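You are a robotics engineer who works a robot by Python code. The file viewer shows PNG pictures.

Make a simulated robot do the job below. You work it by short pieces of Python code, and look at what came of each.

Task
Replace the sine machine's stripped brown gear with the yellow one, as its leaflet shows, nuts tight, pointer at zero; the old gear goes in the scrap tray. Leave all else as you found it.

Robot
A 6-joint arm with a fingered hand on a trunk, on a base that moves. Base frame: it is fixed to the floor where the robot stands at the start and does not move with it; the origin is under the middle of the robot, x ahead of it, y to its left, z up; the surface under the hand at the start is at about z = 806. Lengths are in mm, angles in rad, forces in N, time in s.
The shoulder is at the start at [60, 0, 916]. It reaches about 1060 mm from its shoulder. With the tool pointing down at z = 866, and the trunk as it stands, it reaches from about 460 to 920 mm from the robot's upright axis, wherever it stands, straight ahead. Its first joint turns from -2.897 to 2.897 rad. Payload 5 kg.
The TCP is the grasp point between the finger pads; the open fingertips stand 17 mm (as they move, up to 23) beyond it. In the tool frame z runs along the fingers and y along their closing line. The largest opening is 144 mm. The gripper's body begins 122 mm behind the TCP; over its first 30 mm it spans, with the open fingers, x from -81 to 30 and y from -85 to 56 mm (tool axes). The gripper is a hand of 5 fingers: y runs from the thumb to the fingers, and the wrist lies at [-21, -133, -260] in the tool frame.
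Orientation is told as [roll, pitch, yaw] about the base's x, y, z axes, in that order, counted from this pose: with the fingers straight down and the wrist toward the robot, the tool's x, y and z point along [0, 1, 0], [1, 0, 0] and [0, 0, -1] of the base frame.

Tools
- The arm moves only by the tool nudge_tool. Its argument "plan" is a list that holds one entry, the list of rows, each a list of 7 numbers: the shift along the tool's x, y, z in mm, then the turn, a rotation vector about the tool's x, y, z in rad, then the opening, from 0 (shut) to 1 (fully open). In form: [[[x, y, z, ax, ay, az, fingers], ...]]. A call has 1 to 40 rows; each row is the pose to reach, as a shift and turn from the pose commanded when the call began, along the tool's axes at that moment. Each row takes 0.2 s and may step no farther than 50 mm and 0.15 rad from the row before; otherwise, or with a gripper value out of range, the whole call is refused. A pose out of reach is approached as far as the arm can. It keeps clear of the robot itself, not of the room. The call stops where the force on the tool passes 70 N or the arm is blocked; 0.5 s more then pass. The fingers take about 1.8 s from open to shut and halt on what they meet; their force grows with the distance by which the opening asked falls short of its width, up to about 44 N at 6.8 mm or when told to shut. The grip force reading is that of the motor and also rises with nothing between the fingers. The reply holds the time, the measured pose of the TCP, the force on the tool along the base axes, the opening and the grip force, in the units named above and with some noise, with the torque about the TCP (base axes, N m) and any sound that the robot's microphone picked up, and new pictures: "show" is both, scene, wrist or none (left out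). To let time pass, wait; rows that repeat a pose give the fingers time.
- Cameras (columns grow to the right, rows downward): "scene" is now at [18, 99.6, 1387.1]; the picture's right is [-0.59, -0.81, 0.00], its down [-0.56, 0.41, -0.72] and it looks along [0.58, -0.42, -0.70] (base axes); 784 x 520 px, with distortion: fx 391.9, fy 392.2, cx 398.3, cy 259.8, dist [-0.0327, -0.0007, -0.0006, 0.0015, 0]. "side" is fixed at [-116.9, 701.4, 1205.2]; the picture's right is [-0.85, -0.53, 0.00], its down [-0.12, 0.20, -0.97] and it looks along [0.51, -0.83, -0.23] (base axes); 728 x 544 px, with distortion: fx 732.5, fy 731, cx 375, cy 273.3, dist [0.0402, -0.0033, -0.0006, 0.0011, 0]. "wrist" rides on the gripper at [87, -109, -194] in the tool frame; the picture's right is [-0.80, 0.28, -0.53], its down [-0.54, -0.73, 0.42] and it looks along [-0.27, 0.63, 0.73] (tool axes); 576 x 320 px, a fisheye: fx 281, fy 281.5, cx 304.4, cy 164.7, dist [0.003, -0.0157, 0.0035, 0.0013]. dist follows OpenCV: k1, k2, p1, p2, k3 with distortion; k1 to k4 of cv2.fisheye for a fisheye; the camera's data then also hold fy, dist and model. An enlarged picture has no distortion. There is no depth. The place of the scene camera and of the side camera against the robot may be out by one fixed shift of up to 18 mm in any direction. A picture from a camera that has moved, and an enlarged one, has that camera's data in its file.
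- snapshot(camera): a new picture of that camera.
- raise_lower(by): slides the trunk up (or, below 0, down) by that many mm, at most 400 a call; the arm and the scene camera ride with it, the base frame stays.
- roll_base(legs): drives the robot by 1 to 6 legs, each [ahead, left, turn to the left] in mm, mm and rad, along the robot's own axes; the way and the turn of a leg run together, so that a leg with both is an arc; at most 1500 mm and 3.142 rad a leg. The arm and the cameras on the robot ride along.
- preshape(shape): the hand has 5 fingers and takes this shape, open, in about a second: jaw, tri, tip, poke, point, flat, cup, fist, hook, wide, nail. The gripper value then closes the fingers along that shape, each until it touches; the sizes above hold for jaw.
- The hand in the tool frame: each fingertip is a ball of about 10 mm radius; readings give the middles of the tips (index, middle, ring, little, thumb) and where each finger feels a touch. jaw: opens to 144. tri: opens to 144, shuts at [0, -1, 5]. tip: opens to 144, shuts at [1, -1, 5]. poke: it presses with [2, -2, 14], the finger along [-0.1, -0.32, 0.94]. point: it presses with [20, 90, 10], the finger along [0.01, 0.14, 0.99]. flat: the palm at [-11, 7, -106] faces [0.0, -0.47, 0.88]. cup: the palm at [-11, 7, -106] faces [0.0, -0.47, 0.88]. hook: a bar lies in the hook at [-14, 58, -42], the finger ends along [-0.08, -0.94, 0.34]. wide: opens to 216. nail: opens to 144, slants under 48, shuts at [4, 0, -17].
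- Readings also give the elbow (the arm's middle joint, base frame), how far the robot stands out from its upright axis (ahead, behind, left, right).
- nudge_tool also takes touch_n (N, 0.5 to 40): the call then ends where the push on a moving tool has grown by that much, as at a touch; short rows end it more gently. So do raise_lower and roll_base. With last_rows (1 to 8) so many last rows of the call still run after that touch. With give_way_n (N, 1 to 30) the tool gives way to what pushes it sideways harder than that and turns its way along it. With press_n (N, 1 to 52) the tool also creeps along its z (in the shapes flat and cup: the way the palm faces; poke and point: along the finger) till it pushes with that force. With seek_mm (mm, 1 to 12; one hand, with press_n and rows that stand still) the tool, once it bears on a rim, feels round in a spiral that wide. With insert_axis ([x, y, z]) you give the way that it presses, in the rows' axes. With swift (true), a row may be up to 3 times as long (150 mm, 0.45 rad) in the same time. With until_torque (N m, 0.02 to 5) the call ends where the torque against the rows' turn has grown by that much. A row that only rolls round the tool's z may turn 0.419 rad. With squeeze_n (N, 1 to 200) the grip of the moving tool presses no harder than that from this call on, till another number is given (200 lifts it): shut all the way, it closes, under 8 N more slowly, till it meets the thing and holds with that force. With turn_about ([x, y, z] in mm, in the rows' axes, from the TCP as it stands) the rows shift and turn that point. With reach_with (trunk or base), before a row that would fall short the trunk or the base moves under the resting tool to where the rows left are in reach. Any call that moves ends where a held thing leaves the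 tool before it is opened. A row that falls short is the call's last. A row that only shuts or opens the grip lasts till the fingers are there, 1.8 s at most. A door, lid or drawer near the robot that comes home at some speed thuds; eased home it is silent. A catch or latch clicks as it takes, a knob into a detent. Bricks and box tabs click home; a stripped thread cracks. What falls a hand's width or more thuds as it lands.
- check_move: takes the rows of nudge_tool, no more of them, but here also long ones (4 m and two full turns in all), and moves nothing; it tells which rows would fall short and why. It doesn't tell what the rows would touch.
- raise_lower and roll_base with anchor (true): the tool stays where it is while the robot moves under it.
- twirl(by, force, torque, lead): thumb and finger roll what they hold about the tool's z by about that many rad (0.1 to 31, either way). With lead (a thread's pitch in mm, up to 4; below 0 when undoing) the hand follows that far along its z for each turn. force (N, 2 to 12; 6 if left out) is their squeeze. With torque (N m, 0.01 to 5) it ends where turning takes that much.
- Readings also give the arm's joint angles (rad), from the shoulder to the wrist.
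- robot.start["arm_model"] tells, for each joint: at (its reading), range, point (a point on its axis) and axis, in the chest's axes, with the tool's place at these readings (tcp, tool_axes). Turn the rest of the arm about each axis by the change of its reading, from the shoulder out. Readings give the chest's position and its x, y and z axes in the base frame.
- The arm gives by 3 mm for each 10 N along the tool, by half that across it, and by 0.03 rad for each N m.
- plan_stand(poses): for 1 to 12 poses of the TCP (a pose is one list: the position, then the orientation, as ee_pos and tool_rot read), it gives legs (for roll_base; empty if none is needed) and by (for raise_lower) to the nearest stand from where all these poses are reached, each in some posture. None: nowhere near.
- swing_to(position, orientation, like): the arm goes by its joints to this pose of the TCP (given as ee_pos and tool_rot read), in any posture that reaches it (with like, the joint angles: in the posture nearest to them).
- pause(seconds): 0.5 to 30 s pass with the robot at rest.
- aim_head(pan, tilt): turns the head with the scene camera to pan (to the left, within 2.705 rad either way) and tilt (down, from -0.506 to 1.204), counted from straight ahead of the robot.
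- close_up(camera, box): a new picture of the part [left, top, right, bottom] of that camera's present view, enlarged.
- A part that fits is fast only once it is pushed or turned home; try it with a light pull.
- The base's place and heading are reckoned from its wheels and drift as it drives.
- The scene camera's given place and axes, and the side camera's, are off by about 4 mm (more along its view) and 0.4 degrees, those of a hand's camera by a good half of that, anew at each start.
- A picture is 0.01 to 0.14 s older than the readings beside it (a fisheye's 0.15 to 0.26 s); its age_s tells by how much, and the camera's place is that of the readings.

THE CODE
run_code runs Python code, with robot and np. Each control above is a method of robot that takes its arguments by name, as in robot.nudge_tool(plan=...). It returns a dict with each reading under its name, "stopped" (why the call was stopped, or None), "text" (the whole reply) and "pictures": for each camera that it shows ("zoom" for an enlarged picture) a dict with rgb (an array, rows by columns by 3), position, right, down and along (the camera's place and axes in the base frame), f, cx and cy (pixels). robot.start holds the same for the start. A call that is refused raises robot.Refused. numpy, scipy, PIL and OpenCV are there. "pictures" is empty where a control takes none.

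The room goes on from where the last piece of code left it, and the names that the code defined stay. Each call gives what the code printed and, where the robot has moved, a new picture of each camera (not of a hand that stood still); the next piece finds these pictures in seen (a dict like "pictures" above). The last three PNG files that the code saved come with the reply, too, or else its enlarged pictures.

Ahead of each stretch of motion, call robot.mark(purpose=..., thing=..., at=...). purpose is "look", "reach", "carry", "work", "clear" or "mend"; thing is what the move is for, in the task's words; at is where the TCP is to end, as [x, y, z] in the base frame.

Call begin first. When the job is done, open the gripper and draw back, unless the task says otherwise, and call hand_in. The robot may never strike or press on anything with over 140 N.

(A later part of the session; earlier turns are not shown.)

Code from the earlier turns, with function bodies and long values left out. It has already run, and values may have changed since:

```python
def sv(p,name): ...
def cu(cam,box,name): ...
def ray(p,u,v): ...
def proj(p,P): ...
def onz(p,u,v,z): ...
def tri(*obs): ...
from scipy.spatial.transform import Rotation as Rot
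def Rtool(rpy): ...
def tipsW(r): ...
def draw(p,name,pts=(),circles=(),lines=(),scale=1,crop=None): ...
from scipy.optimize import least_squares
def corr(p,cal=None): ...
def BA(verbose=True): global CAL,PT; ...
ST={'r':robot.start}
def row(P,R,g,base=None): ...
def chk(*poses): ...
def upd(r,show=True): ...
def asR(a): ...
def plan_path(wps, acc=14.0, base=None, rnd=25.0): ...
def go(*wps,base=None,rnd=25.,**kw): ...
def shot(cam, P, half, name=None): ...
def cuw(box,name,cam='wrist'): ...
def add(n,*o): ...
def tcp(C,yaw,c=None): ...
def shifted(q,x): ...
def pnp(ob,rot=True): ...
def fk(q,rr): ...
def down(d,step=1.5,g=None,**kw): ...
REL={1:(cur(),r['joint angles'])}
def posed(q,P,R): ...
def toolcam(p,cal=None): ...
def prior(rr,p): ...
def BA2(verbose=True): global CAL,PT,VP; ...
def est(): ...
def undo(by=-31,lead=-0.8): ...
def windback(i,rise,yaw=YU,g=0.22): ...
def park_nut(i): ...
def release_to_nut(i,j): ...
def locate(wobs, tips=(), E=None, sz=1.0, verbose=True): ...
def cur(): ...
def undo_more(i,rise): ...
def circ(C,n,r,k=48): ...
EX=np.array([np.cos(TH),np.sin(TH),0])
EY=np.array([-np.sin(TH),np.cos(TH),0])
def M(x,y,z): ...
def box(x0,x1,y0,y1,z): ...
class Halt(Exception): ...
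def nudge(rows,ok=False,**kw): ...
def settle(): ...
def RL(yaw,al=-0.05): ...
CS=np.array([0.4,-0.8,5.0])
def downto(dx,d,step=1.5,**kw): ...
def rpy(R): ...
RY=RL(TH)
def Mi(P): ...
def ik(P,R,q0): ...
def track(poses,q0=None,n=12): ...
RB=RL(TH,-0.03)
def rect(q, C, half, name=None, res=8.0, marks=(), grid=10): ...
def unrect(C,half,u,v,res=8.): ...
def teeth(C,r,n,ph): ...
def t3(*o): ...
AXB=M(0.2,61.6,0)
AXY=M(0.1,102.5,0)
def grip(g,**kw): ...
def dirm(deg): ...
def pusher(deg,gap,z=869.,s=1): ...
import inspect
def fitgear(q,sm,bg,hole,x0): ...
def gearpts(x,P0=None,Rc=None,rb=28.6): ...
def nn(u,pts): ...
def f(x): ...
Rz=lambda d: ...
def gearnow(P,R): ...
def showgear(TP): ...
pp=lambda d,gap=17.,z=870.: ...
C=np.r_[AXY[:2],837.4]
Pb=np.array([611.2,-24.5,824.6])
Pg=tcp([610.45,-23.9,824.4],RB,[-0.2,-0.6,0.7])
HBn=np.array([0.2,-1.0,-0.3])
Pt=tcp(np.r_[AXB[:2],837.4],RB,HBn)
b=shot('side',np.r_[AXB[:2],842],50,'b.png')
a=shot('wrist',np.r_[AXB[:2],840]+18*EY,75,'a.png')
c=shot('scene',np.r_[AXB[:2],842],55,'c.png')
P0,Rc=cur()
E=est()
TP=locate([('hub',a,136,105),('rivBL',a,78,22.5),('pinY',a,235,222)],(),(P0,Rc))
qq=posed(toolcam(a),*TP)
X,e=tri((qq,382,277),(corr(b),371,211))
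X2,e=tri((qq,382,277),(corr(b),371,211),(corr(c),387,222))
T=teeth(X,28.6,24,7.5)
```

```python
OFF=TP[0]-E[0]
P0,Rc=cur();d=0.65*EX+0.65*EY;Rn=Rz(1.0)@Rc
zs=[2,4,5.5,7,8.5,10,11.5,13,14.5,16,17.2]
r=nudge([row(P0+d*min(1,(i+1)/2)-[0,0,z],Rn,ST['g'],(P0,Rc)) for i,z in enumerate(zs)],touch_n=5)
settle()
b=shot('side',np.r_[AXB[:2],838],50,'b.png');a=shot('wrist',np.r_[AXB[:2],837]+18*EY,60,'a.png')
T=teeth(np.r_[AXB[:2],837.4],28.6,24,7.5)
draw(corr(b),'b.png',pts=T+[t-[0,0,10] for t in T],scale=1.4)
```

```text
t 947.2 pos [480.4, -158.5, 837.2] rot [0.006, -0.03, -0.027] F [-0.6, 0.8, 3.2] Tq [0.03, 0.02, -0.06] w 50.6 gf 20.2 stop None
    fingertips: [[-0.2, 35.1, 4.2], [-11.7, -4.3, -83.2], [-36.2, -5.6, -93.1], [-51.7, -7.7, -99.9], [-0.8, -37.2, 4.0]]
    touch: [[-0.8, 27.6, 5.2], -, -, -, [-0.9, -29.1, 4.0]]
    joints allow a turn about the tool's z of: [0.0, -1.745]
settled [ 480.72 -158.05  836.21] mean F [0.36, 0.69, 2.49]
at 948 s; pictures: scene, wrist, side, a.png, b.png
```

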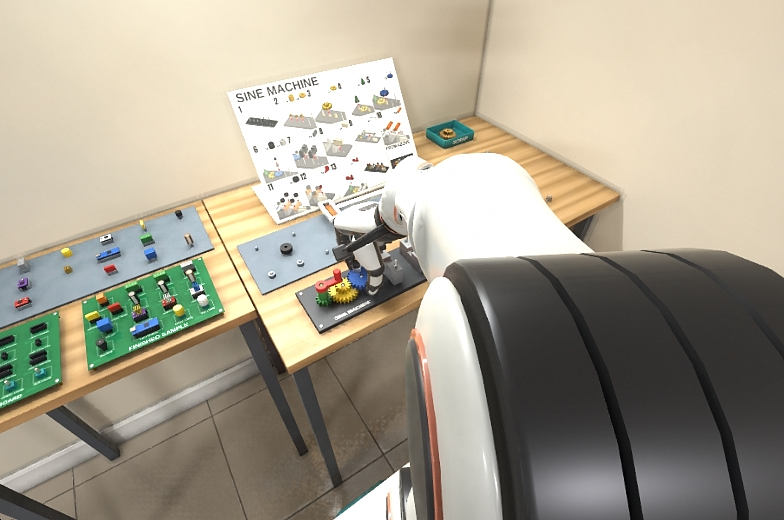

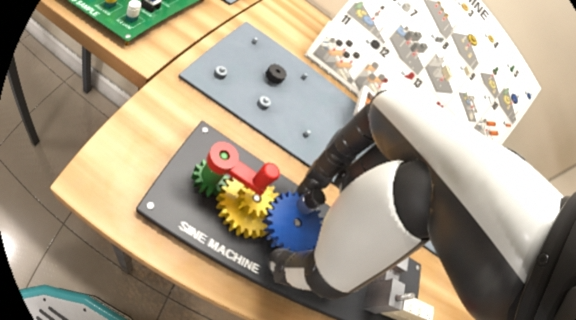

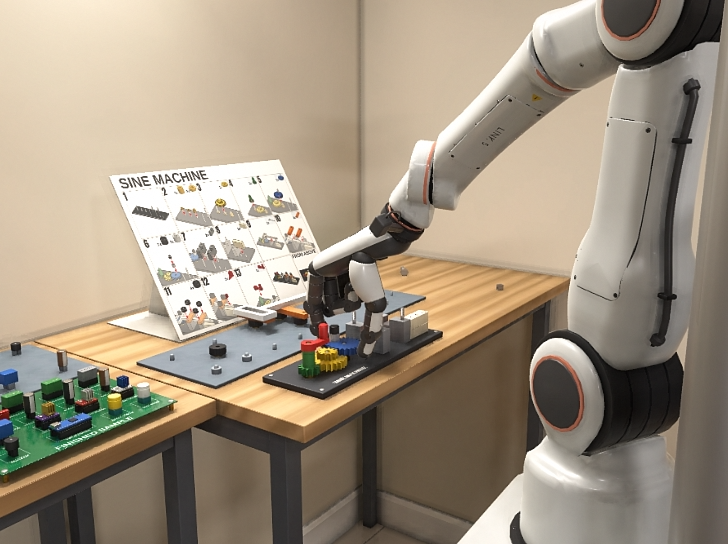

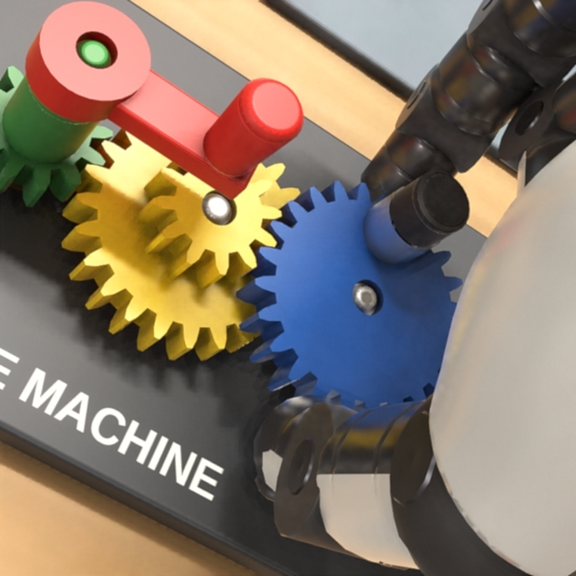

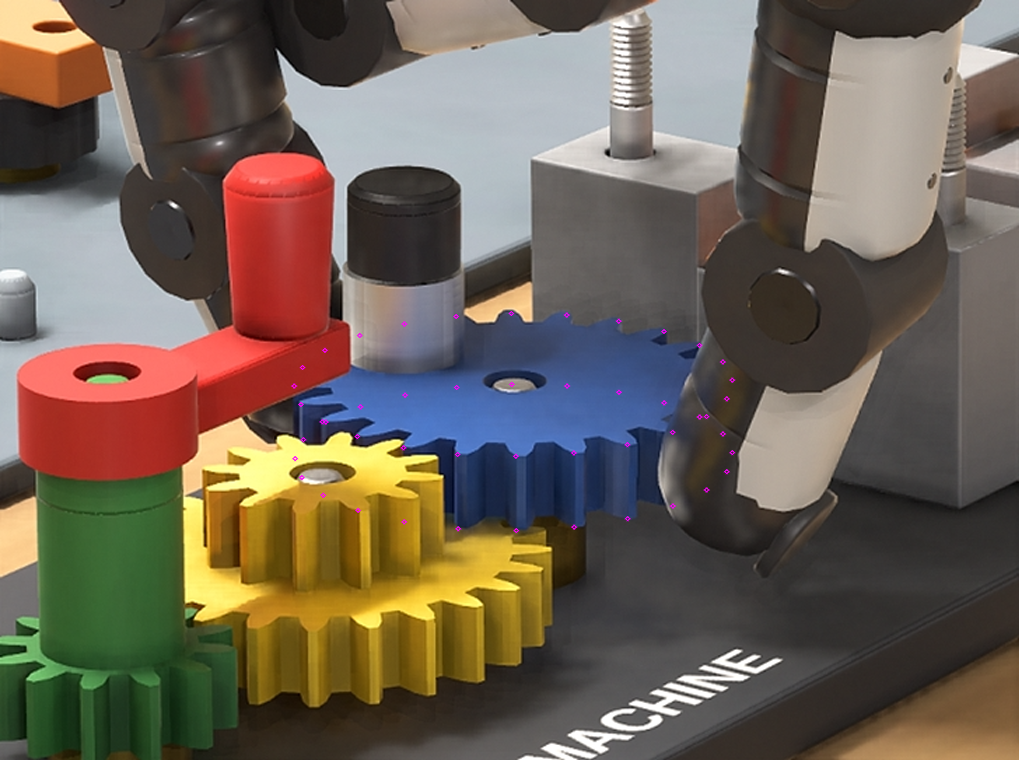

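```python
print(REL['yoke'],rpy(REL['yoke'][1]))
Y0=np.array([697,-270,842])
b=shot('side',Y0,75,'b.png')
w=dict(robot.snapshot(camera='wrist')['pictures']['wrist']);w['cam']='w'
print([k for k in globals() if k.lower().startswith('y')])
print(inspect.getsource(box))
```

```text
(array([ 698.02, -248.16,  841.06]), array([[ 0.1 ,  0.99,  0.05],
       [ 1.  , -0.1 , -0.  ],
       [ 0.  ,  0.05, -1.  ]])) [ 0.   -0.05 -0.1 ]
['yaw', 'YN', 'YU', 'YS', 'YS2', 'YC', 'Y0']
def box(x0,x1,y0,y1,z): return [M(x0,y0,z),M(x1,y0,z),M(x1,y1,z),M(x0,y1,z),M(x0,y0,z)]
at 948 s; pictures: b.png
```

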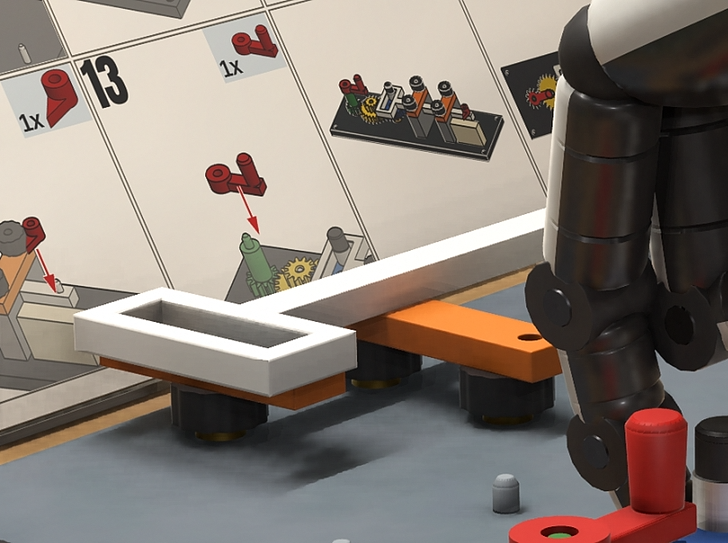

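```python
YK={'BL':[36,77.6,848.3],'BR':[36,45.3,848.3],'FL':[-36,77.6,848.3],'FR':[-36,45.3,848.3],'FLb':[-36,77.6,838.3],'ptr':list(Mi(PT['ptr'])),'pin':[0,25.5,843.6]}
def ykw(x,p): # yoke point (machine coords at zero) -> world; x = pinch point, rotvec
    return x[:3]+Rot.from_rotvec(x[3:6]).as_matrix()@(M(*p)-M(*YK['pin']))
def fityoke(obs,extra=(),x0=None,wt=30):
    def f(x):
        r=[]
        for q,n,u,v in obs:
            X=ykw(x,YK[n]);r+=list((proj(q,X)-[u,v])/q['f']*np.linalg.norm(X-q['position'])/0.3)
        for n,P,s in extra: r+=list((ykw(x,YK[n])-P)/s)
        return np.r_[r,x[3:5]*wt]
    o=least_squares(f,x0,x_scale=[1,1,1,.01,.01,.01]);print(np.round(o.x,3).tolist(),np.round(o.fun,1));return o.x
qb=corr(b)
xy=fityoke([(qb,'BL',75,315),(qb,'BR',160,288),(qb,'FL',270,363),(qb,'FR',356,331),(qb,'FLb',270,398)],[('ptr',np.array([689.5,-375.5,852.6]),1.)],np.r_[698,-248,836,0,0,0])
RYk=Rot.from_rotvec([0,0,xy[5]]).as_matrix()@RY
Pk=tcp(xy[:3],RYk,CS);print(Pk,rpy(RYk))
P0,Rc=cur()
robot.mark(purpose='clear',thing='blue gear',at=[float(P0[0]),float(P0[1]),900])
grip(0.46)
robot.mark(purpose='reach',thing='yoke',at=[float(v) for v in Pk])
P0,Rc=cur()
go((P0+[0,0,48],None,None,14),(P0+[40,-12,72],None,0.42,24),(Pk+[-25,10,52],RYk,0.18,32),(Pk+[0,0,24],RYk,0.17,14),rnd=18)
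settle()
b=shot('side',Y0+[0,20,0],60,'b.png');a=shot('wrist',Pk+[0,15,0],70,'a.png')
```

```text
[698.271, -246.961, 836.29, -0.009, 0.001, -0.021] [-1.   0.3  1.1 -0.4 -0.5 -1.2 -0.3  0.8  0.8  0.5  0.4  0.3  0.1 -0.3  0. ]
[ 698.79 -247.39  841.32] [ 0.   -0.05 -0.06]
t 949.2 pos [481.1, -157.4, 835.0] rot [0.006, -0.028, -0.027] F [-0.6, 0.2, 0.3] Tq [0.03, 0.0, -0.03] w 65.7 gf 0.0 stop None
    mean force: [0.4, 0.19, 0.8]
    fingertips: [[0.0, 43.1, 6.3], [-12.2, -6.7, -68.0], [-35.7, -9.1, -80.5], [-52.2, -10.9, -88.8], [-0.2, -45.3, 4.3]]
    joints allow a turn about the tool's z of: [0.0, -1.745]
t 953.1 pos [700.5, -247.2, 865.7] rot [0.003, -0.051, -0.059] F [-0.2, 0.4, -0.3] Tq [0.0, 0.02, -0.01] w 22.3 gf 0.0 stop None
    fingertips: [[1.2, 21.9, 6.2], [-12.0, -4.5, -67.3], [-35.8, -10.2, -78.4], [-52.1, -11.1, -87.2], [0.5, -23.2, 5.0]]
    joints allow a turn about the tool's z of: [0.175, -1.396]
settled [ 699.8  -246.54  866.1 ] mean F [-0.08, -0.14, -0.13]
at 954 s; pictures: scene, wrist, side, b.png, a.png
```

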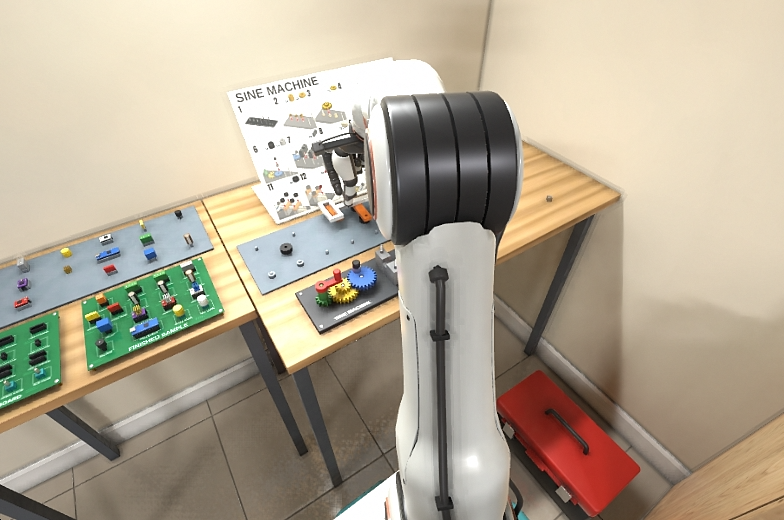

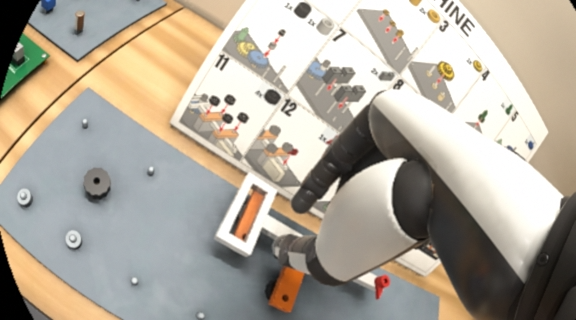

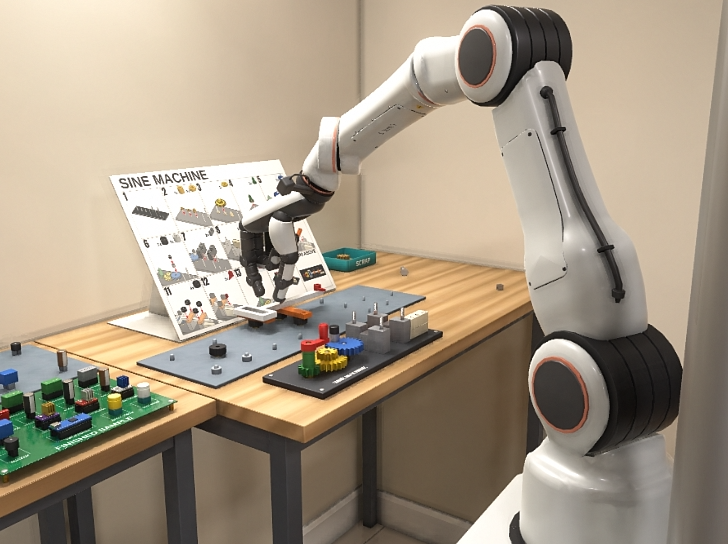

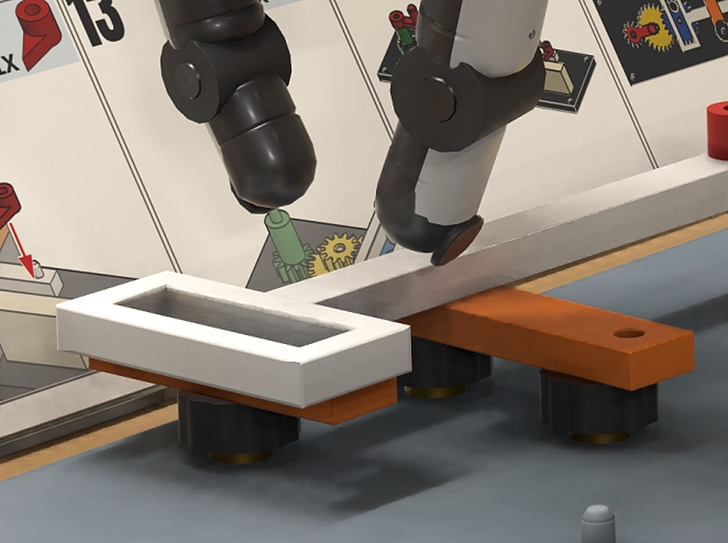

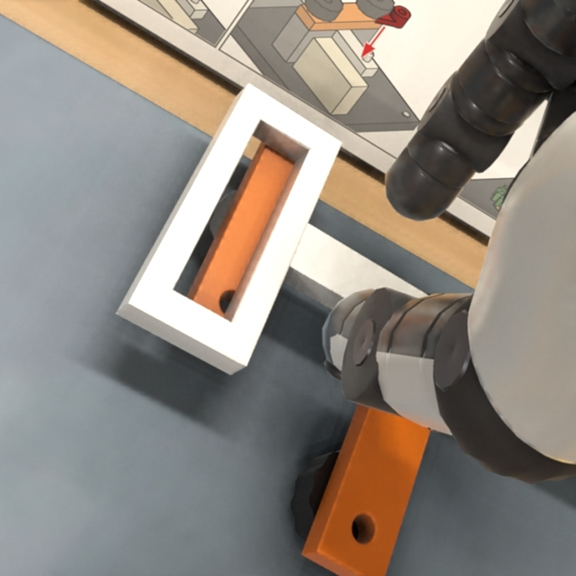

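```python
E=est();P0,Rc=cur()
TP=locate([(ykw(xy,YK['BL']),a,248,83),(ykw(xy,YK['BR']),a,342,143),(ykw(xy,YK['FL']),a,127,304),(ykw(xy,YK['FR']),a,247,366)],(),(P0,Rc))
OFF=TP[0]-E[0];print(OFF)
Pk=tcp(xy[:3],RYk,CS)
go((Pk+[0,0,5],RYk,None,7))
P0,Rc=cur();print(P0)
downto((Pk-P0)[:2]*0.7,P0[2]-Pk[2],1.7,touch_n=2.5)
settle()
b=shot('side',Y0+[0,20,0],60,'b.png');a=shot('wrist',Pk+[0,15,0],60,'a.png')
P0,Rc=cur();print(P0,Pk)
draw(posed(toolcam(a),P0,Rc),'a.png',pts=[ykw(xy,YK[k]) for k in ('BL','BR','FL','FR')],scale=1.4)
```

```text
shift [-0.72 -0.18 -0.39] [ 0.02 -0.01  0.35] res [ 0.13  0.44 -0.57 -0.91  1.03  0.17 -0.79  0.3 ]
[-1.37 -0.2  -0.98]
t 954.6 pos [699.4, -247.7, 846.2] rot [0.003, -0.051, -0.059] F [-0.3, 0.2, -0.4] Tq [0.01, 0.01, -0.02] w 22.3 gf 0.1 stop None
    fingertips: [[1.2, 21.9, 6.2], [-12.0, -4.5, -67.3], [-35.8, -10.2, -78.4], [-52.1, -11.1, -87.2], [0.5, -23.2, 5.0]]
    joints allow a turn about the tool's z of: [0.175, -1.571]
[ 698.29 -247.86  845.86]
t 955.6 pos [700.2, -247.5, 842.3] rot [0.002, -0.05, -0.069] F [0.6, -0.1, 0.1] Tq [-0.02, 0.01, -0.04] w 22.3 gf 0.1 stop None
    fingertips: [[1.2, 21.9, 6.2], [-12.0, -4.5, -67.3], [-35.8, -10.2, -78.4], [-52.1, -11.1, -87.2], [0.5, -23.2, 5.0]]
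    joints allow a turn about the tool's z of: [0.175, -1.571]
settled [ 698.87 -247.71  841.45] mean F [-0.02, 0.17, -0.07]
[ 698.87 -247.71  841.45] [ 698.79 -247.39  841.32]
at 956 s; pictures: scene, wrist, side, b.png, a.png
```

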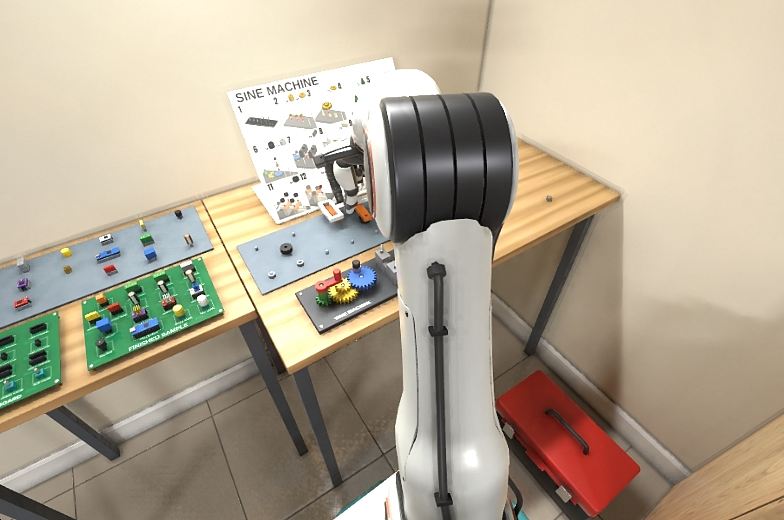

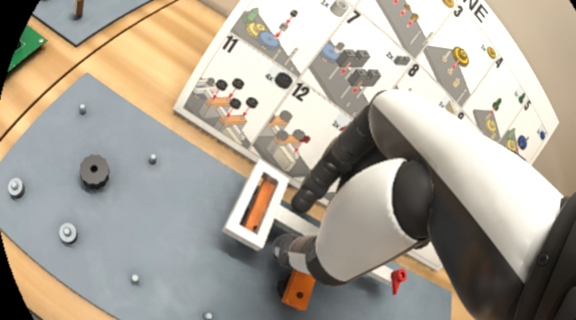

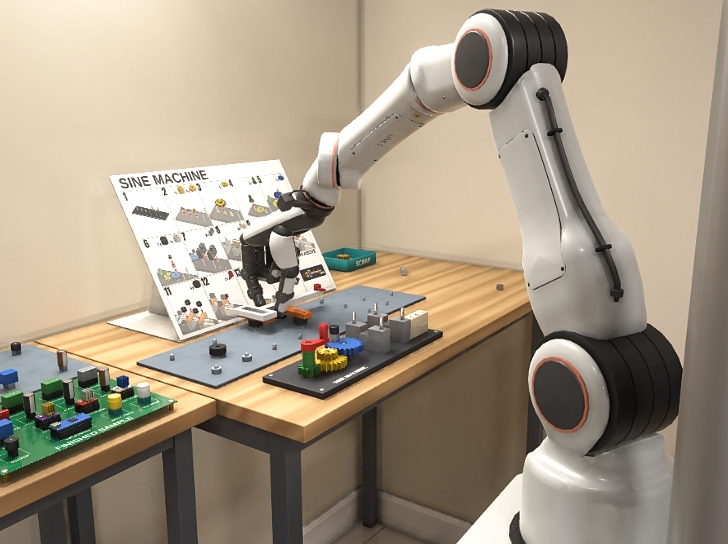

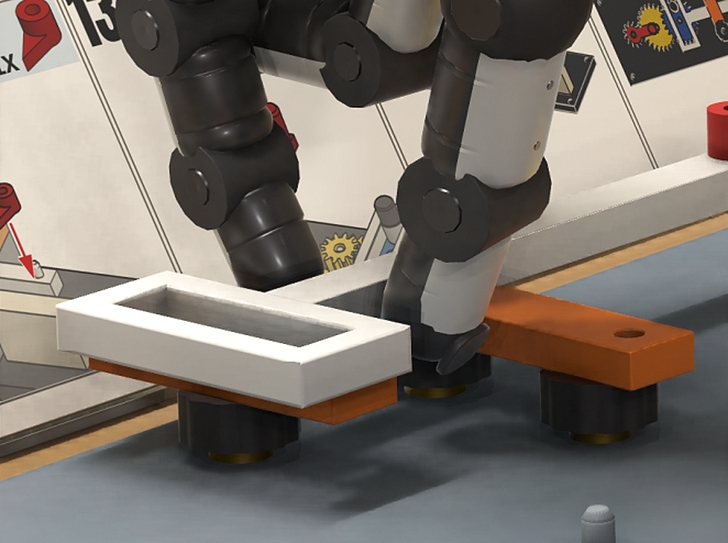

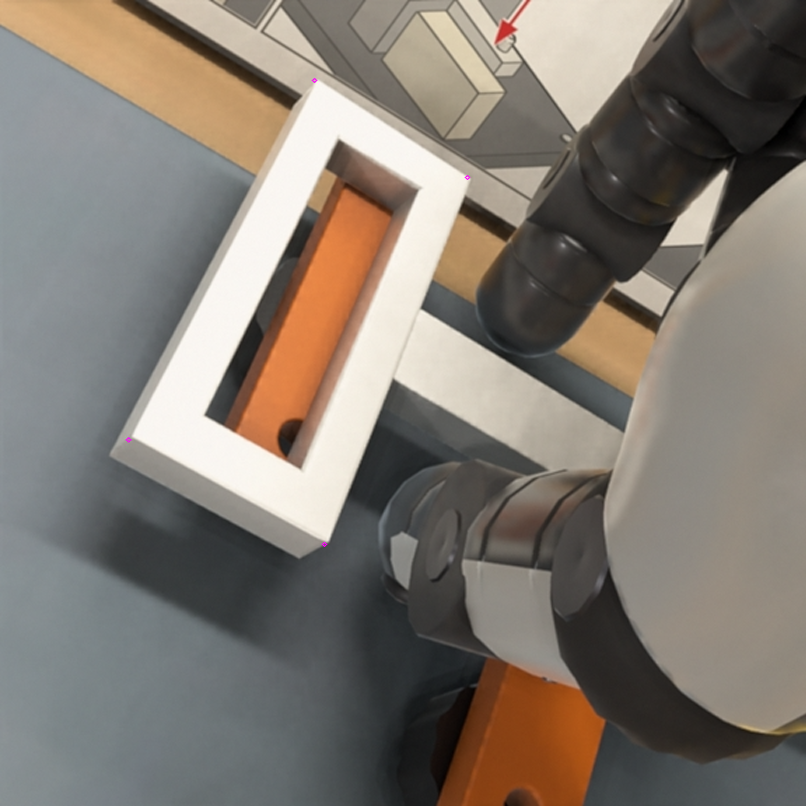

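```python
grip(0.0,squeeze_n=35)
Pys=tcp(M(0,25.5,843.6),RY,CS)
robot.mark(purpose='carry',thing='yoke',at=[float(v) for v in Pys])
P0,Rc=cur()
go((P0+[0,0,8],None,None,3),(P0+[-3,0,36],None,None,10))
settle();upd(ST['r'])
b=shot('side',Y0+[0,-10,35],75,'b.png');a=shot('wrist',Pk+[0,15,36],60,'a.png')
```

```text
t 957.4 pos [700.2, -247.4, 842.2] rot [0.002, -0.05, -0.069] F [-0.8, 1.0, 1.0] Tq [0.0, 0.03, 0.01] w 10.6 gf 35.1 stop None
    mean force: [0.1, -0.04, 0.21]
    fingertips: [[2.9, 13.9, 5.1], [-12.4, -4.5, -75.4], [-35.4, -10.0, -85.7], [-50.9, -9.9, -93.8], [-0.6, -13.2, 3.1]]
    touch: [[1.5, 7.4, 4.9], -, -, -, [-0.6, -5.2, 4.4]]
    joints allow a turn about the tool's z of: [0.175, -1.571]
t 959.0 pos [695.9, -246.7, 877.1] rot [0.0, -0.05, -0.069] F [0.7, 0.4, -0.1] Tq [0.0, 0.0, 0.0] w 10.2 gf 34.6 stop None
    fingertips: [[2.9, 13.9, 5.1], [-12.6, -3.5, -83.0], [-35.6, -6.7, -93.3], [-52.0, -8.6, -99.9], [0.3, -13.8, 3.2]]
    touch: [[2.1, 8.1, 5.2], -, -, -, [-0.5, -6.0, 3.9]]
    joints allow a turn about the tool's z of: [0.175, -1.396]
settled [ 695.41 -246.99  876.52] mean F [0.17, 0.13, -0.42]
t 959.5 pos [696.0, -246.6, 876.8] rot [0.002, -0.05, -0.069] F [-0.8, -0.2, -0.4] Tq [0.04, 0.0, -0.01] w 10.3 gf 34.7 stop None
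    mean force: [0.17, 0.13, -0.42]
    fingertips: [[2.9, 13.9, 5.1], [-12.6, -3.5, -83.0], [-36.5, -5.9, -91.9], [-52.0, -8.6, -99.9], [0.3, -13.8, 3.2]]
    touch: [[1.5, 8.2, 4.6], -, -, -, [0.8, -5.8, 4.2]]
at 959 s; pictures: scene, wrist, side, b.png, a.png
```

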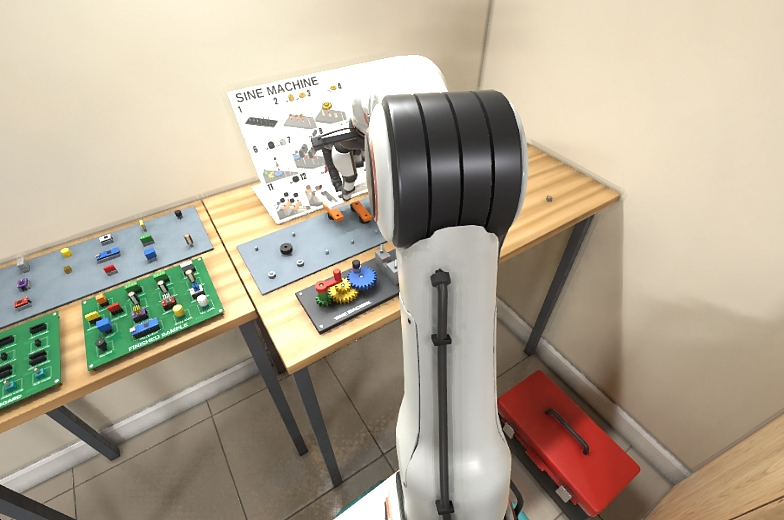

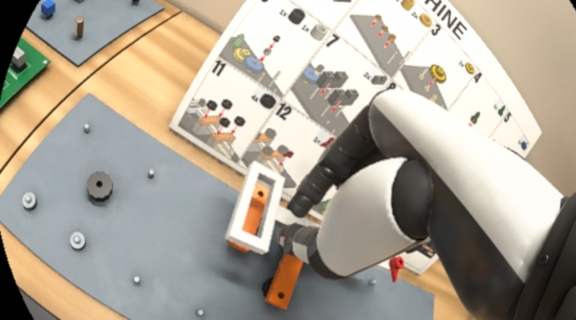

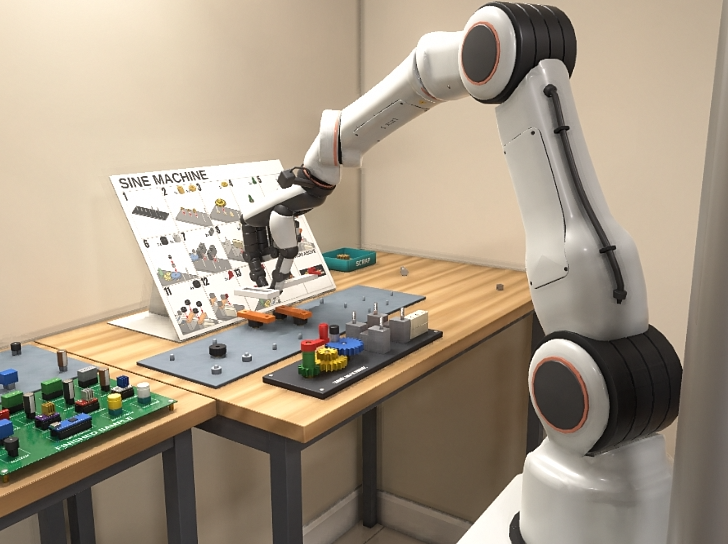

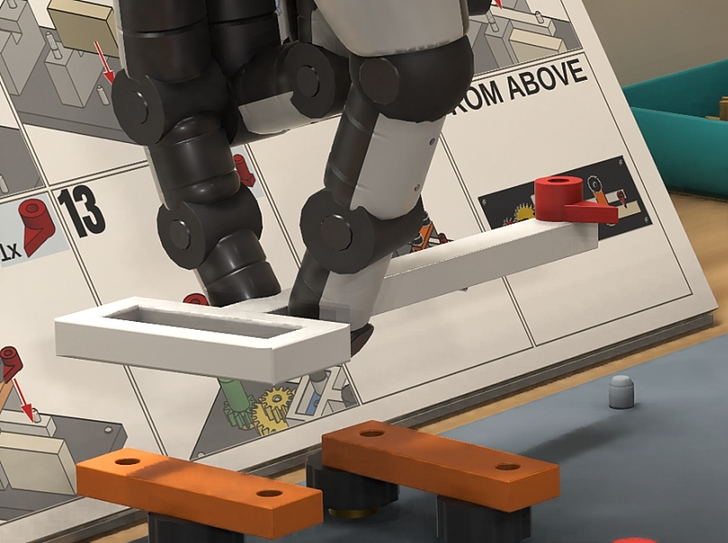

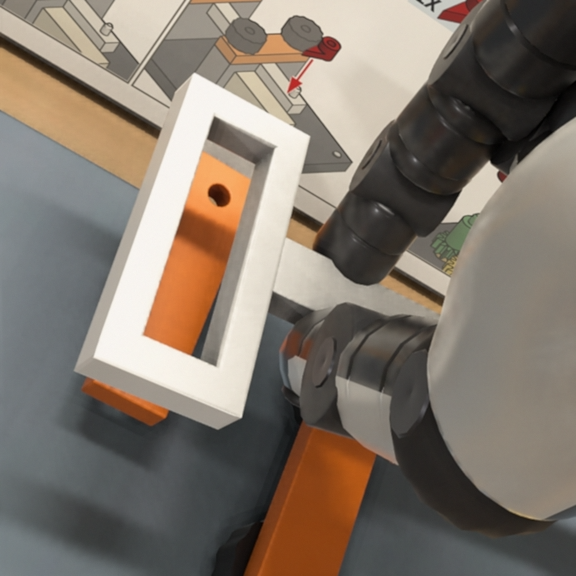

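```python
YK['FRb']=[-36,45.3,838.3];YK['BLb']=[36,77.6,838.3]
def fityoke2(wobs,fobs,P0,Rc,x0,sp=1.0):
    def f(x):
        r=list(x[6:9]/[sp,sp,.7])
        for p,n,u,v in wobs:
            q=posed(toolcam(p),P0+x[6:9],Rc);X=ykw(x,YK[n]);r+=list((proj(q,X)-[u,v])/q['f']*np.linalg.norm(X-q['position'])/0.3)
        for p,n,u,v in fobs:
            q=corr(p);X=ykw(x,YK[n]);r+=list((proj(q,X)-[u,v])/q['f']*np.linalg.norm(X-q['position'])/0.3)
        return np.array(r)
    o=least_squares(f,np.r_[x0,0,0,0],x_scale=[1,1,1,.01,.01,.01,1,1,1]);print(np.round(o.x,3).tolist(),np.round(o.fun,1));return o.x
P0,Rc=cur()
x=fityoke2([(a,'BL',194,72),(a,'BR',309,135),(a,'FL',92,358),(a,'FR',241,418),(a,'FLb',75,370),(a,'FRb',218,429)],[(b,'BL',55,318),(b,'BR',133,297),(b,'FL',273,347),(b,'FR',350,324),(b,'FLb',273,383),(b,'BLb',56,354),(b,'ptr',559,181)],P0,Rc,np.r_[695,-247,871,0,0,0])
YT=Rc.T@(x[:3]-P0-x[6:9]);RYT=Rc.T@Rot.from_rotvec(x[3:6]).as_matrix();print(YT,rpy(RYT.T))
```

```text
[695.442, -245.368, 872.264, 0.036, 0.029, 0.086, 0.282, 0.728, -0.083] [ 0.3  0.7 -0.1  1.   0.1  0.8  0.5  1.  -1.5 -0.5 -0.3 -1.2  0.6 -1.1  0.5 -0.2  0.   0.8 -1.  -0.  -0.6 -0.5 -0.9  1.   1.2  0.3  1.  -1.2  0.2]
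[ 0.87 -0.52  4.15] [-0.03 -0.08 -0.15]
at 959 s; pictures: none, as the robot has not moved
```

```python
Ry=RYT.T;Pys=tcp(M(0,25.5,843.6),Ry,YT);print(Pys)
print(chk((Pys+[0,0,30],rpy(Ry)),(Pys,rpy(Ry))))
robot.mark(purpose='carry',thing='yoke',at=[float(v) for v in Pys])
go((P0+[-25,5,26],None,None,14),(Pys+[25,-3,56],Ry,None,24),(Pys+[0,0,50],Ry,None,12),(Pys+[0,0,29],Ry,None,8),rnd=16)
settle();upd(ST['r'])
b=shot('side',M(0,0,858),85,'b.png');a=shot('wrist',M(0,60,862),75,'a.png');c=shot('scene',M(0,-10,858),100,'c.png')
```

```text
[ 477.78 -194.65  847.81]
every row is in reach
fingertips at the last pose, as now bent (base frame): [[494.0, -195.0, 845.0], [468.0, -203.0, 932.0], [460.0, -226.0, 942.0], [455.0, -241.0, 950.0], [465.0, -194.0, 845.0]]
t 963.6 pos [479.7, -197.2, 879.3] rot [-0.035, -0.083, -0.147] F [0.5, -0.4, -0.4] Tq [0.06, -0.02, -0.03] w 10.1 gf 34.9 stop None
    fingertips: [[2.9, 13.9, 5.1], [-12.6, -3.5, -83.0], [-36.5, -5.9, -91.9], [-52.0, -8.6, -99.9], [3.2, -13.6, 3.3]]
    touch: [[2.9, 7.9, 5.3], -, -, -, [2.2, -5.8, 4.6]]
    joints allow a turn about the tool's z of: [0.0, -1.745]
settled [ 477.98 -196.98  878.43] mean F [-0.36, 0.06, -0.65]
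t 964.1 pos [479.6, -197.0, 879.3] rot [-0.035, -0.083, -0.147] F [0.1, 0.5, -0.8] Tq [0.02, 0.02, -0.02] w 10.1 gf 35.2 stop None
    mean force: [-0.36, 0.06, -0.65]
    fingertips: [[2.9, 13.9, 5.1], [-12.6, -3.5, -83.0], [-36.5, -5.9, -91.9], [-52.0, -8.6, -99.9], [3.2, -13.6, 3.3]]
    touch: [[3.2, 7.7, 5.1], -, -, -, [2.2, -6.3, 4.4]]
at 964 s; pictures: scene, wrist, side, b.png, a.png, c.png
```

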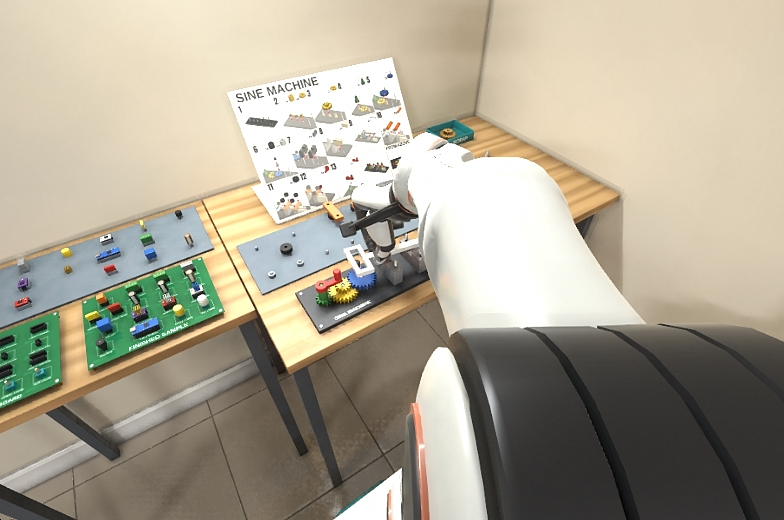

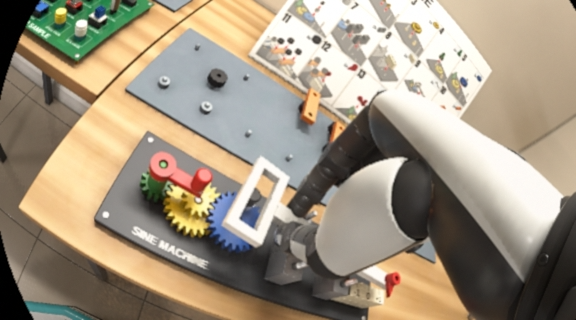

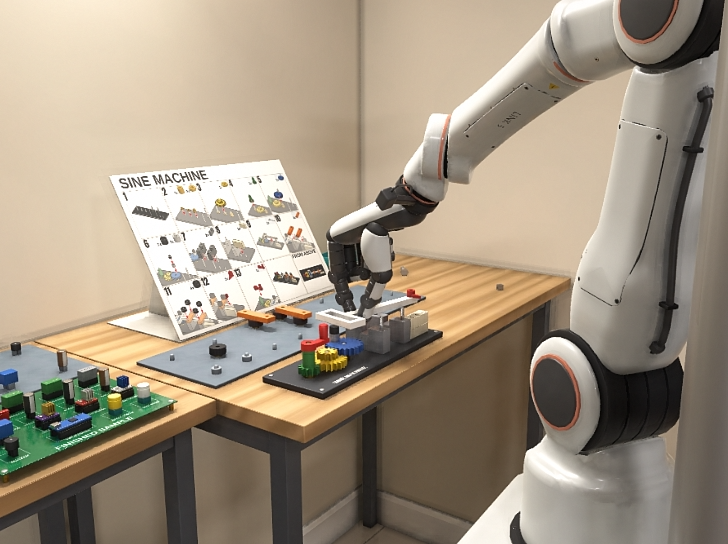

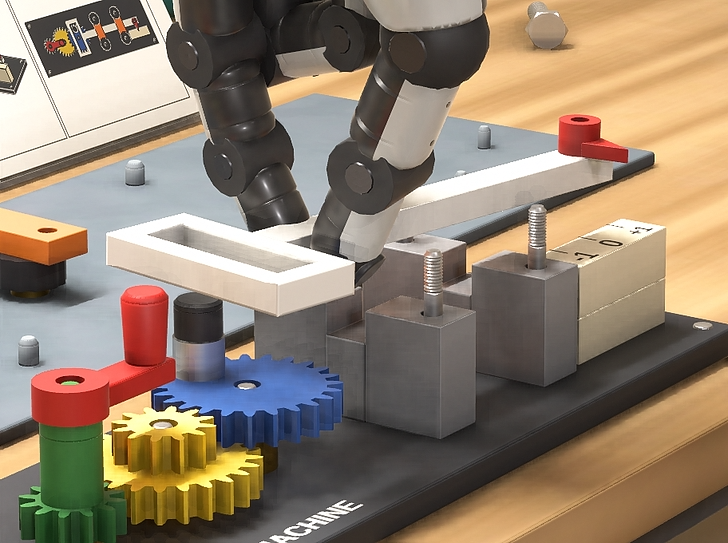

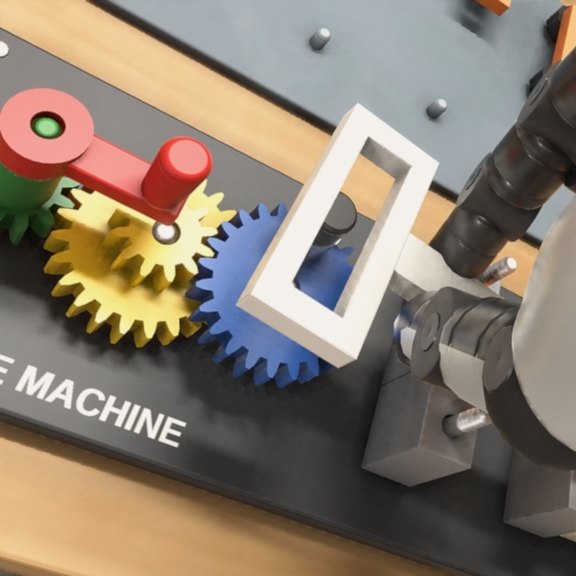

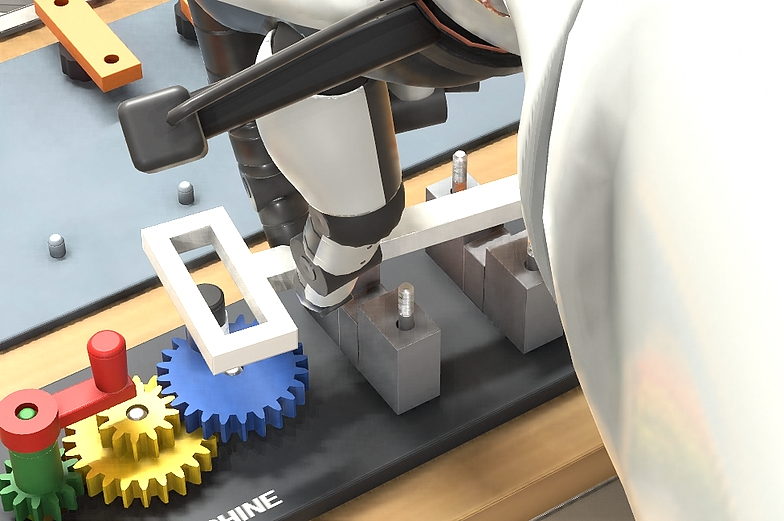

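```python
E=est();P0,Rc=cur();qq=posed(toolcam(a),P0,Rc)
for k in ['hub','pinY','stud1','stud2','m3']: print(k,proj(qq,PT[k]),proj(corr(b),PT[k]),proj(corr(c),PT[k]))
TP=locate([('hub',a,47,125),('pinY',a,165,231),('stud2',a,511,263)],(),(P0,Rc))
x=fityoke2([(a,'BL',357,102),(a,'BR',438,164),(a,'FL',253,292),(a,'FR',358,358),(a,'FLb',237,303),(a,'FRb',338,368)],[(b,'BL',106,234),(b,'BR',187,213),(b,'FL',278,285),(b,'FR',355,262),(b,'FLb',278,316),(b,'BLb',107,265),(b,'ptr',579,119)],TP[0],TP[1],np.r_[M(0,25.5,874),0,0,0],sp=0.4)
print(Mi(x[:3]),[ (k,Mi(ykw(x,YK[k]))) for k in ('BL','FL','ptr')])
print('cap',[Mi(onz(q,u,v,861.5)) for q,u,v in ((corr(b),198,299),(corr(c),206,294))])
```

```text
hub [ 42.73 121.18] [ 71.07 380.29] [ 27.91 413.72]
pinY [161.76 227.03] [162.14 424.53] [137.26 414.81]
stud1 [486.74 409.01] [433.02 250.26] [406.86 287.68]
stud2 [509.19 259.34] [297.31 222.81] [333.54 210.15]
m3 [321.99  30.18] [-98.   389.09] [ 55.94 240.65]
shift [0.56 1.29 0.29] [-0.19 -0.09  0.32] res [-0.23  0.31 -0.04 -0.25  0.35 -0.28]
[479.545, -194.111, 873.909, 0.015, -0.008, -0.132, -0.08, -0.124, 0.206] [-0.2 -0.3  0.3  1.2  1.2  0.6 -2.1 -0.6  0.7 -1.2 -0.5 -0.3  1.7  0.5 -1.   1.5 -0.1 -3.5  0.6  0.6 -1.3 -0.7 -0.6  0.2  0.7  0.5  0.6  1.2  0.3]
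[  1.83  25.36 873.91] [('BL', array([ 44.35,  72.17, 879.64])), ('FL', array([-27.02,  81.68, 879.2 ])), ('ptr', array([ -15.51, -102.36,  887.08]))]
cap [array([ 17.31,  62.68, 861.5 ]), array([ 19.07,  60.87, 861.5 ])]
at 964 s; pictures: none, as the robot has not moved
```

```python
Pt=TP[0]+x[6:9];OFF=Pt-E[0];Rc=TP[1]
YT=Rc.T@(x[:3]-Pt);RYT=Rc.T@Rot.from_rotvec(x[3:6]).as_matrix();print(YT,rpy(RYT.T))
Ry=RYT.T;Pys=tcp(M(0,25.5,843.6),Ry,YT)
go((Pys+[0,0,26],Ry,None,9))
settle();upd(ST['r'])
b=shot('side',M(0,55,862),45,'b.png');a=shot('wrist',M(0,60,862),75,'a.png');c=shot('side',M(0,-60,862),45,'c.png')
```

```text
[2.02 0.4  5.  ] [-0.05 -0.08 -0.01]
t 965.6 pos [479.0, -195.9, 874.8] rot [-0.047, -0.08, -0.017] F [-0.6, 0.6, 0.3] Tq [0.01, 0.01, -0.03] w 10.1 gf 34.7 stop None
    fingertips: [[2.0, 14.0, 5.4], [-12.6, -3.5, -83.0], [-36.5, -5.9, -91.9], [-52.0, -8.6, -99.9], [2.3, -13.0, 2.8]]
    touch: [[2.9, 8.0, 5.9], -, -, -, [2.5, -6.6, 4.1]]
    joints allow a turn about the tool's z of: [0.175, -1.571]
settled [ 477.89 -194.93  874.48] mean F [0.27, -0.11, -0.26]
t 966.1 pos [478.9, -195.9, 874.8] rot [-0.046, -0.08, -0.017] F [0.1, -0.4, -0.5] Tq [-0.03, -0.01, 0.03] w 10.1 gf 34.7 stop None
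    mean force: [0.27, -0.11, -0.26]
    fingertips: [[2.0, 14.0, 5.4], [-12.6, -3.5, -83.0], [-36.5, -5.9, -91.9], [-52.0, -8.6, -99.9], [2.3, -13.0, 2.8]]
    touch: [[3.1, 8.0, 4.9], -, -, -, [1.5, -6.3, 3.7]]
at 966 s; pictures: scene, wrist, side, b.png, a.png, c.png
```

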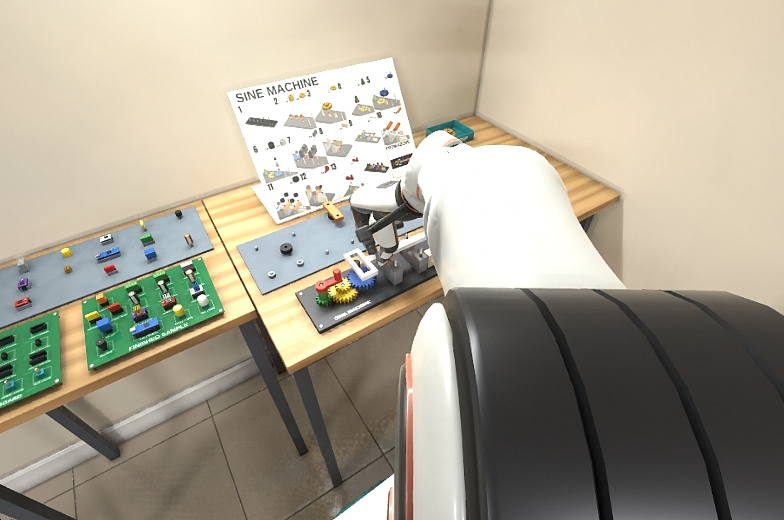

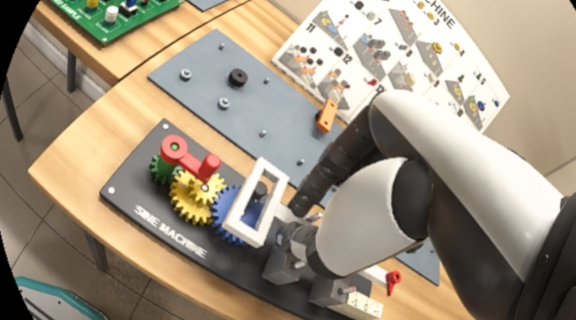

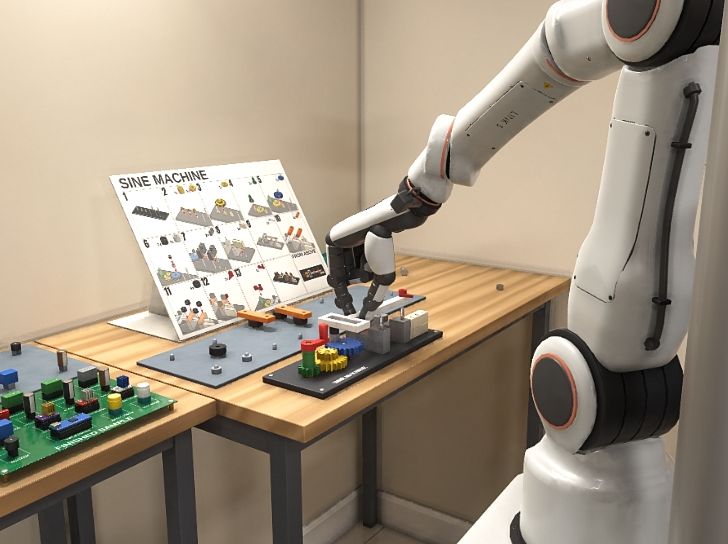

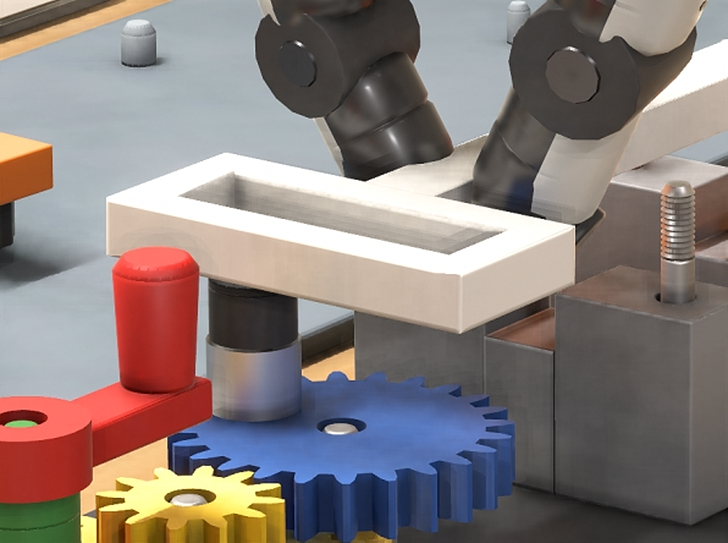

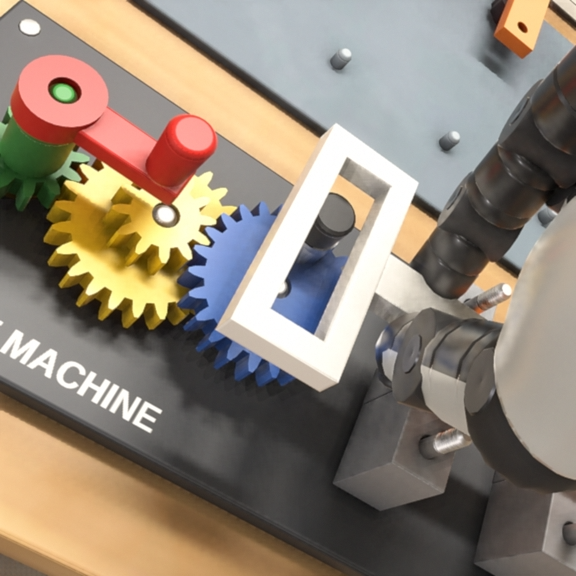

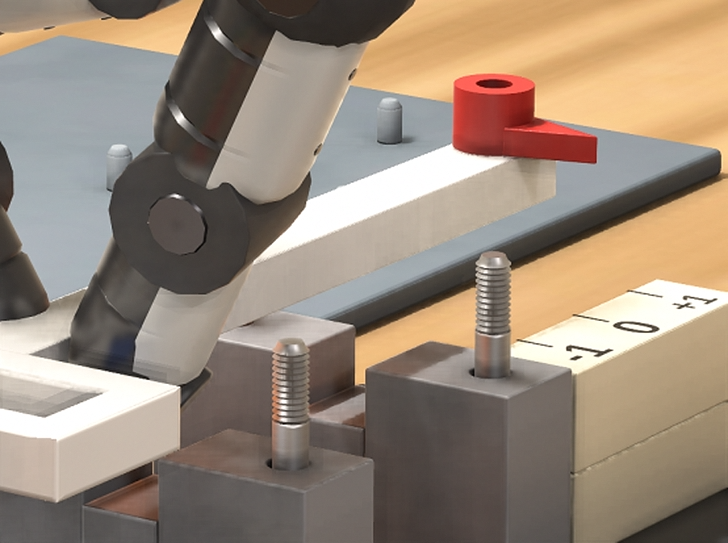

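```python
def ony(q,u,v,ym):
    o,d=ray(q,u,v);t=(M(0,ym,0)-o)@EY/(d@EY);return Mi(o+t*d)
qb,qc=corr(b),corr(c)
print('slot1',ony(qb,485,335,10),ony(qb,555,350,10),ony(qc,83,505,10),ony(qc,158,520,10),'guide',ony(qb,355,330,10),ony(qb,691,322,10),ony(qc,301,491,10))
print('slot2',ony(qc,366,428,-50),ony(qc,507,397,-50),ony(qc,366,369,-50))
print('cap',ony(qb,254,330,61.6),ony(qb,208,330,61.6),ony(qb,299,330,61.6), 'axle',ony(qb,340,428,61.6))
E=est();P0,Rc=cur()
TP=locate([('hub',a,63,89),('pinY',a,165,213),('rivBL',a,30,27),('stud2',a,506,290)],(),(P0,Rc))
x=fityoke2([(a,'BL',333,122),(a,'BR',418,182),(a,'FL',231,316),(a,'FR',338,382),(a,'FLb',216,327)],[(b,'BL',107,197),(b,'BR',228,152),(b,'FL',461,275),(b,'FR',575,226),(b,'FLb',461,333),(b,'BLb',107,254),(b,'FRb',575,285),(c,'ptr',493,83)],TP[0],TP[1],np.r_[M(0,25.5,870),0,0,0],sp=0.4)
print(Mi(x[:3]),[ (k,Mi(ykw(x,YK[k]))) for k in ('BL','FL','ptr')],YK['ptr'])
qq=posed(toolcam(a),*TP)
print('cap by wrist',Mi(onz(qq,337,213,861.5)))
rect(qq,M(0,61.6,ykw(x,YK['FL'])[2]),42,'a.png',res=10)
```

```text
slot1 [  7.41  10.   838.12] [ -7.42  10.   838.22] [  7.46  10.   838.  ] [ -7.31  10.   838.27] guide [ 35.57  10.   833.72] [-35.56  10.   848.56] [-34.82  10.   848.31]
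slot2 [ -7.54 -50.   838.2 ] [-35.19 -50.   848.57] [ -7.43 -50.   848.45]
cap [ 17.98  61.6  850.84] [ 27.77  61.6  849.  ] [  8.5   61.6  852.63] axle [  0.08  61.6  837.1 ]
shift [-0.32 -0.7   0.12] [-0.05 -0.11  0.86] res [ 0.26  0.76 -0.19  0.29 -0.34 -0.58  0.3  -0.68]
[478.128, -193.858, 869.961, 0.003, -0.005, 0.012, -0.22, -0.193, 0.162] [-0.6 -0.5  0.2  2.6  0.2 -0.5 -1.2 -0.2  0.8 -0.7 -1.2 -0.8  1.8  0.2  0.3 -1.7  0.2  0.3 -0.5 -0.1 -0.3  0.2  0.3  0.5  0.6 -0.3 -0.8  0.5  0.2]
[  0.4   25.55 869.96] [('BL', array([ 35.73,  78.08, 874.98])), ('FL', array([-36.26,  77.19, 874.64])), ('ptr', array([   1.69, -103.15,  884.77]))] [np.float64(-0.23332395849040574), np.float64(-103.16531708675191), np.float64(858.776231596227)]
cap by wrist [ 17.79  61.49 861.5 ]
at 966 s; pictures: a.png
```

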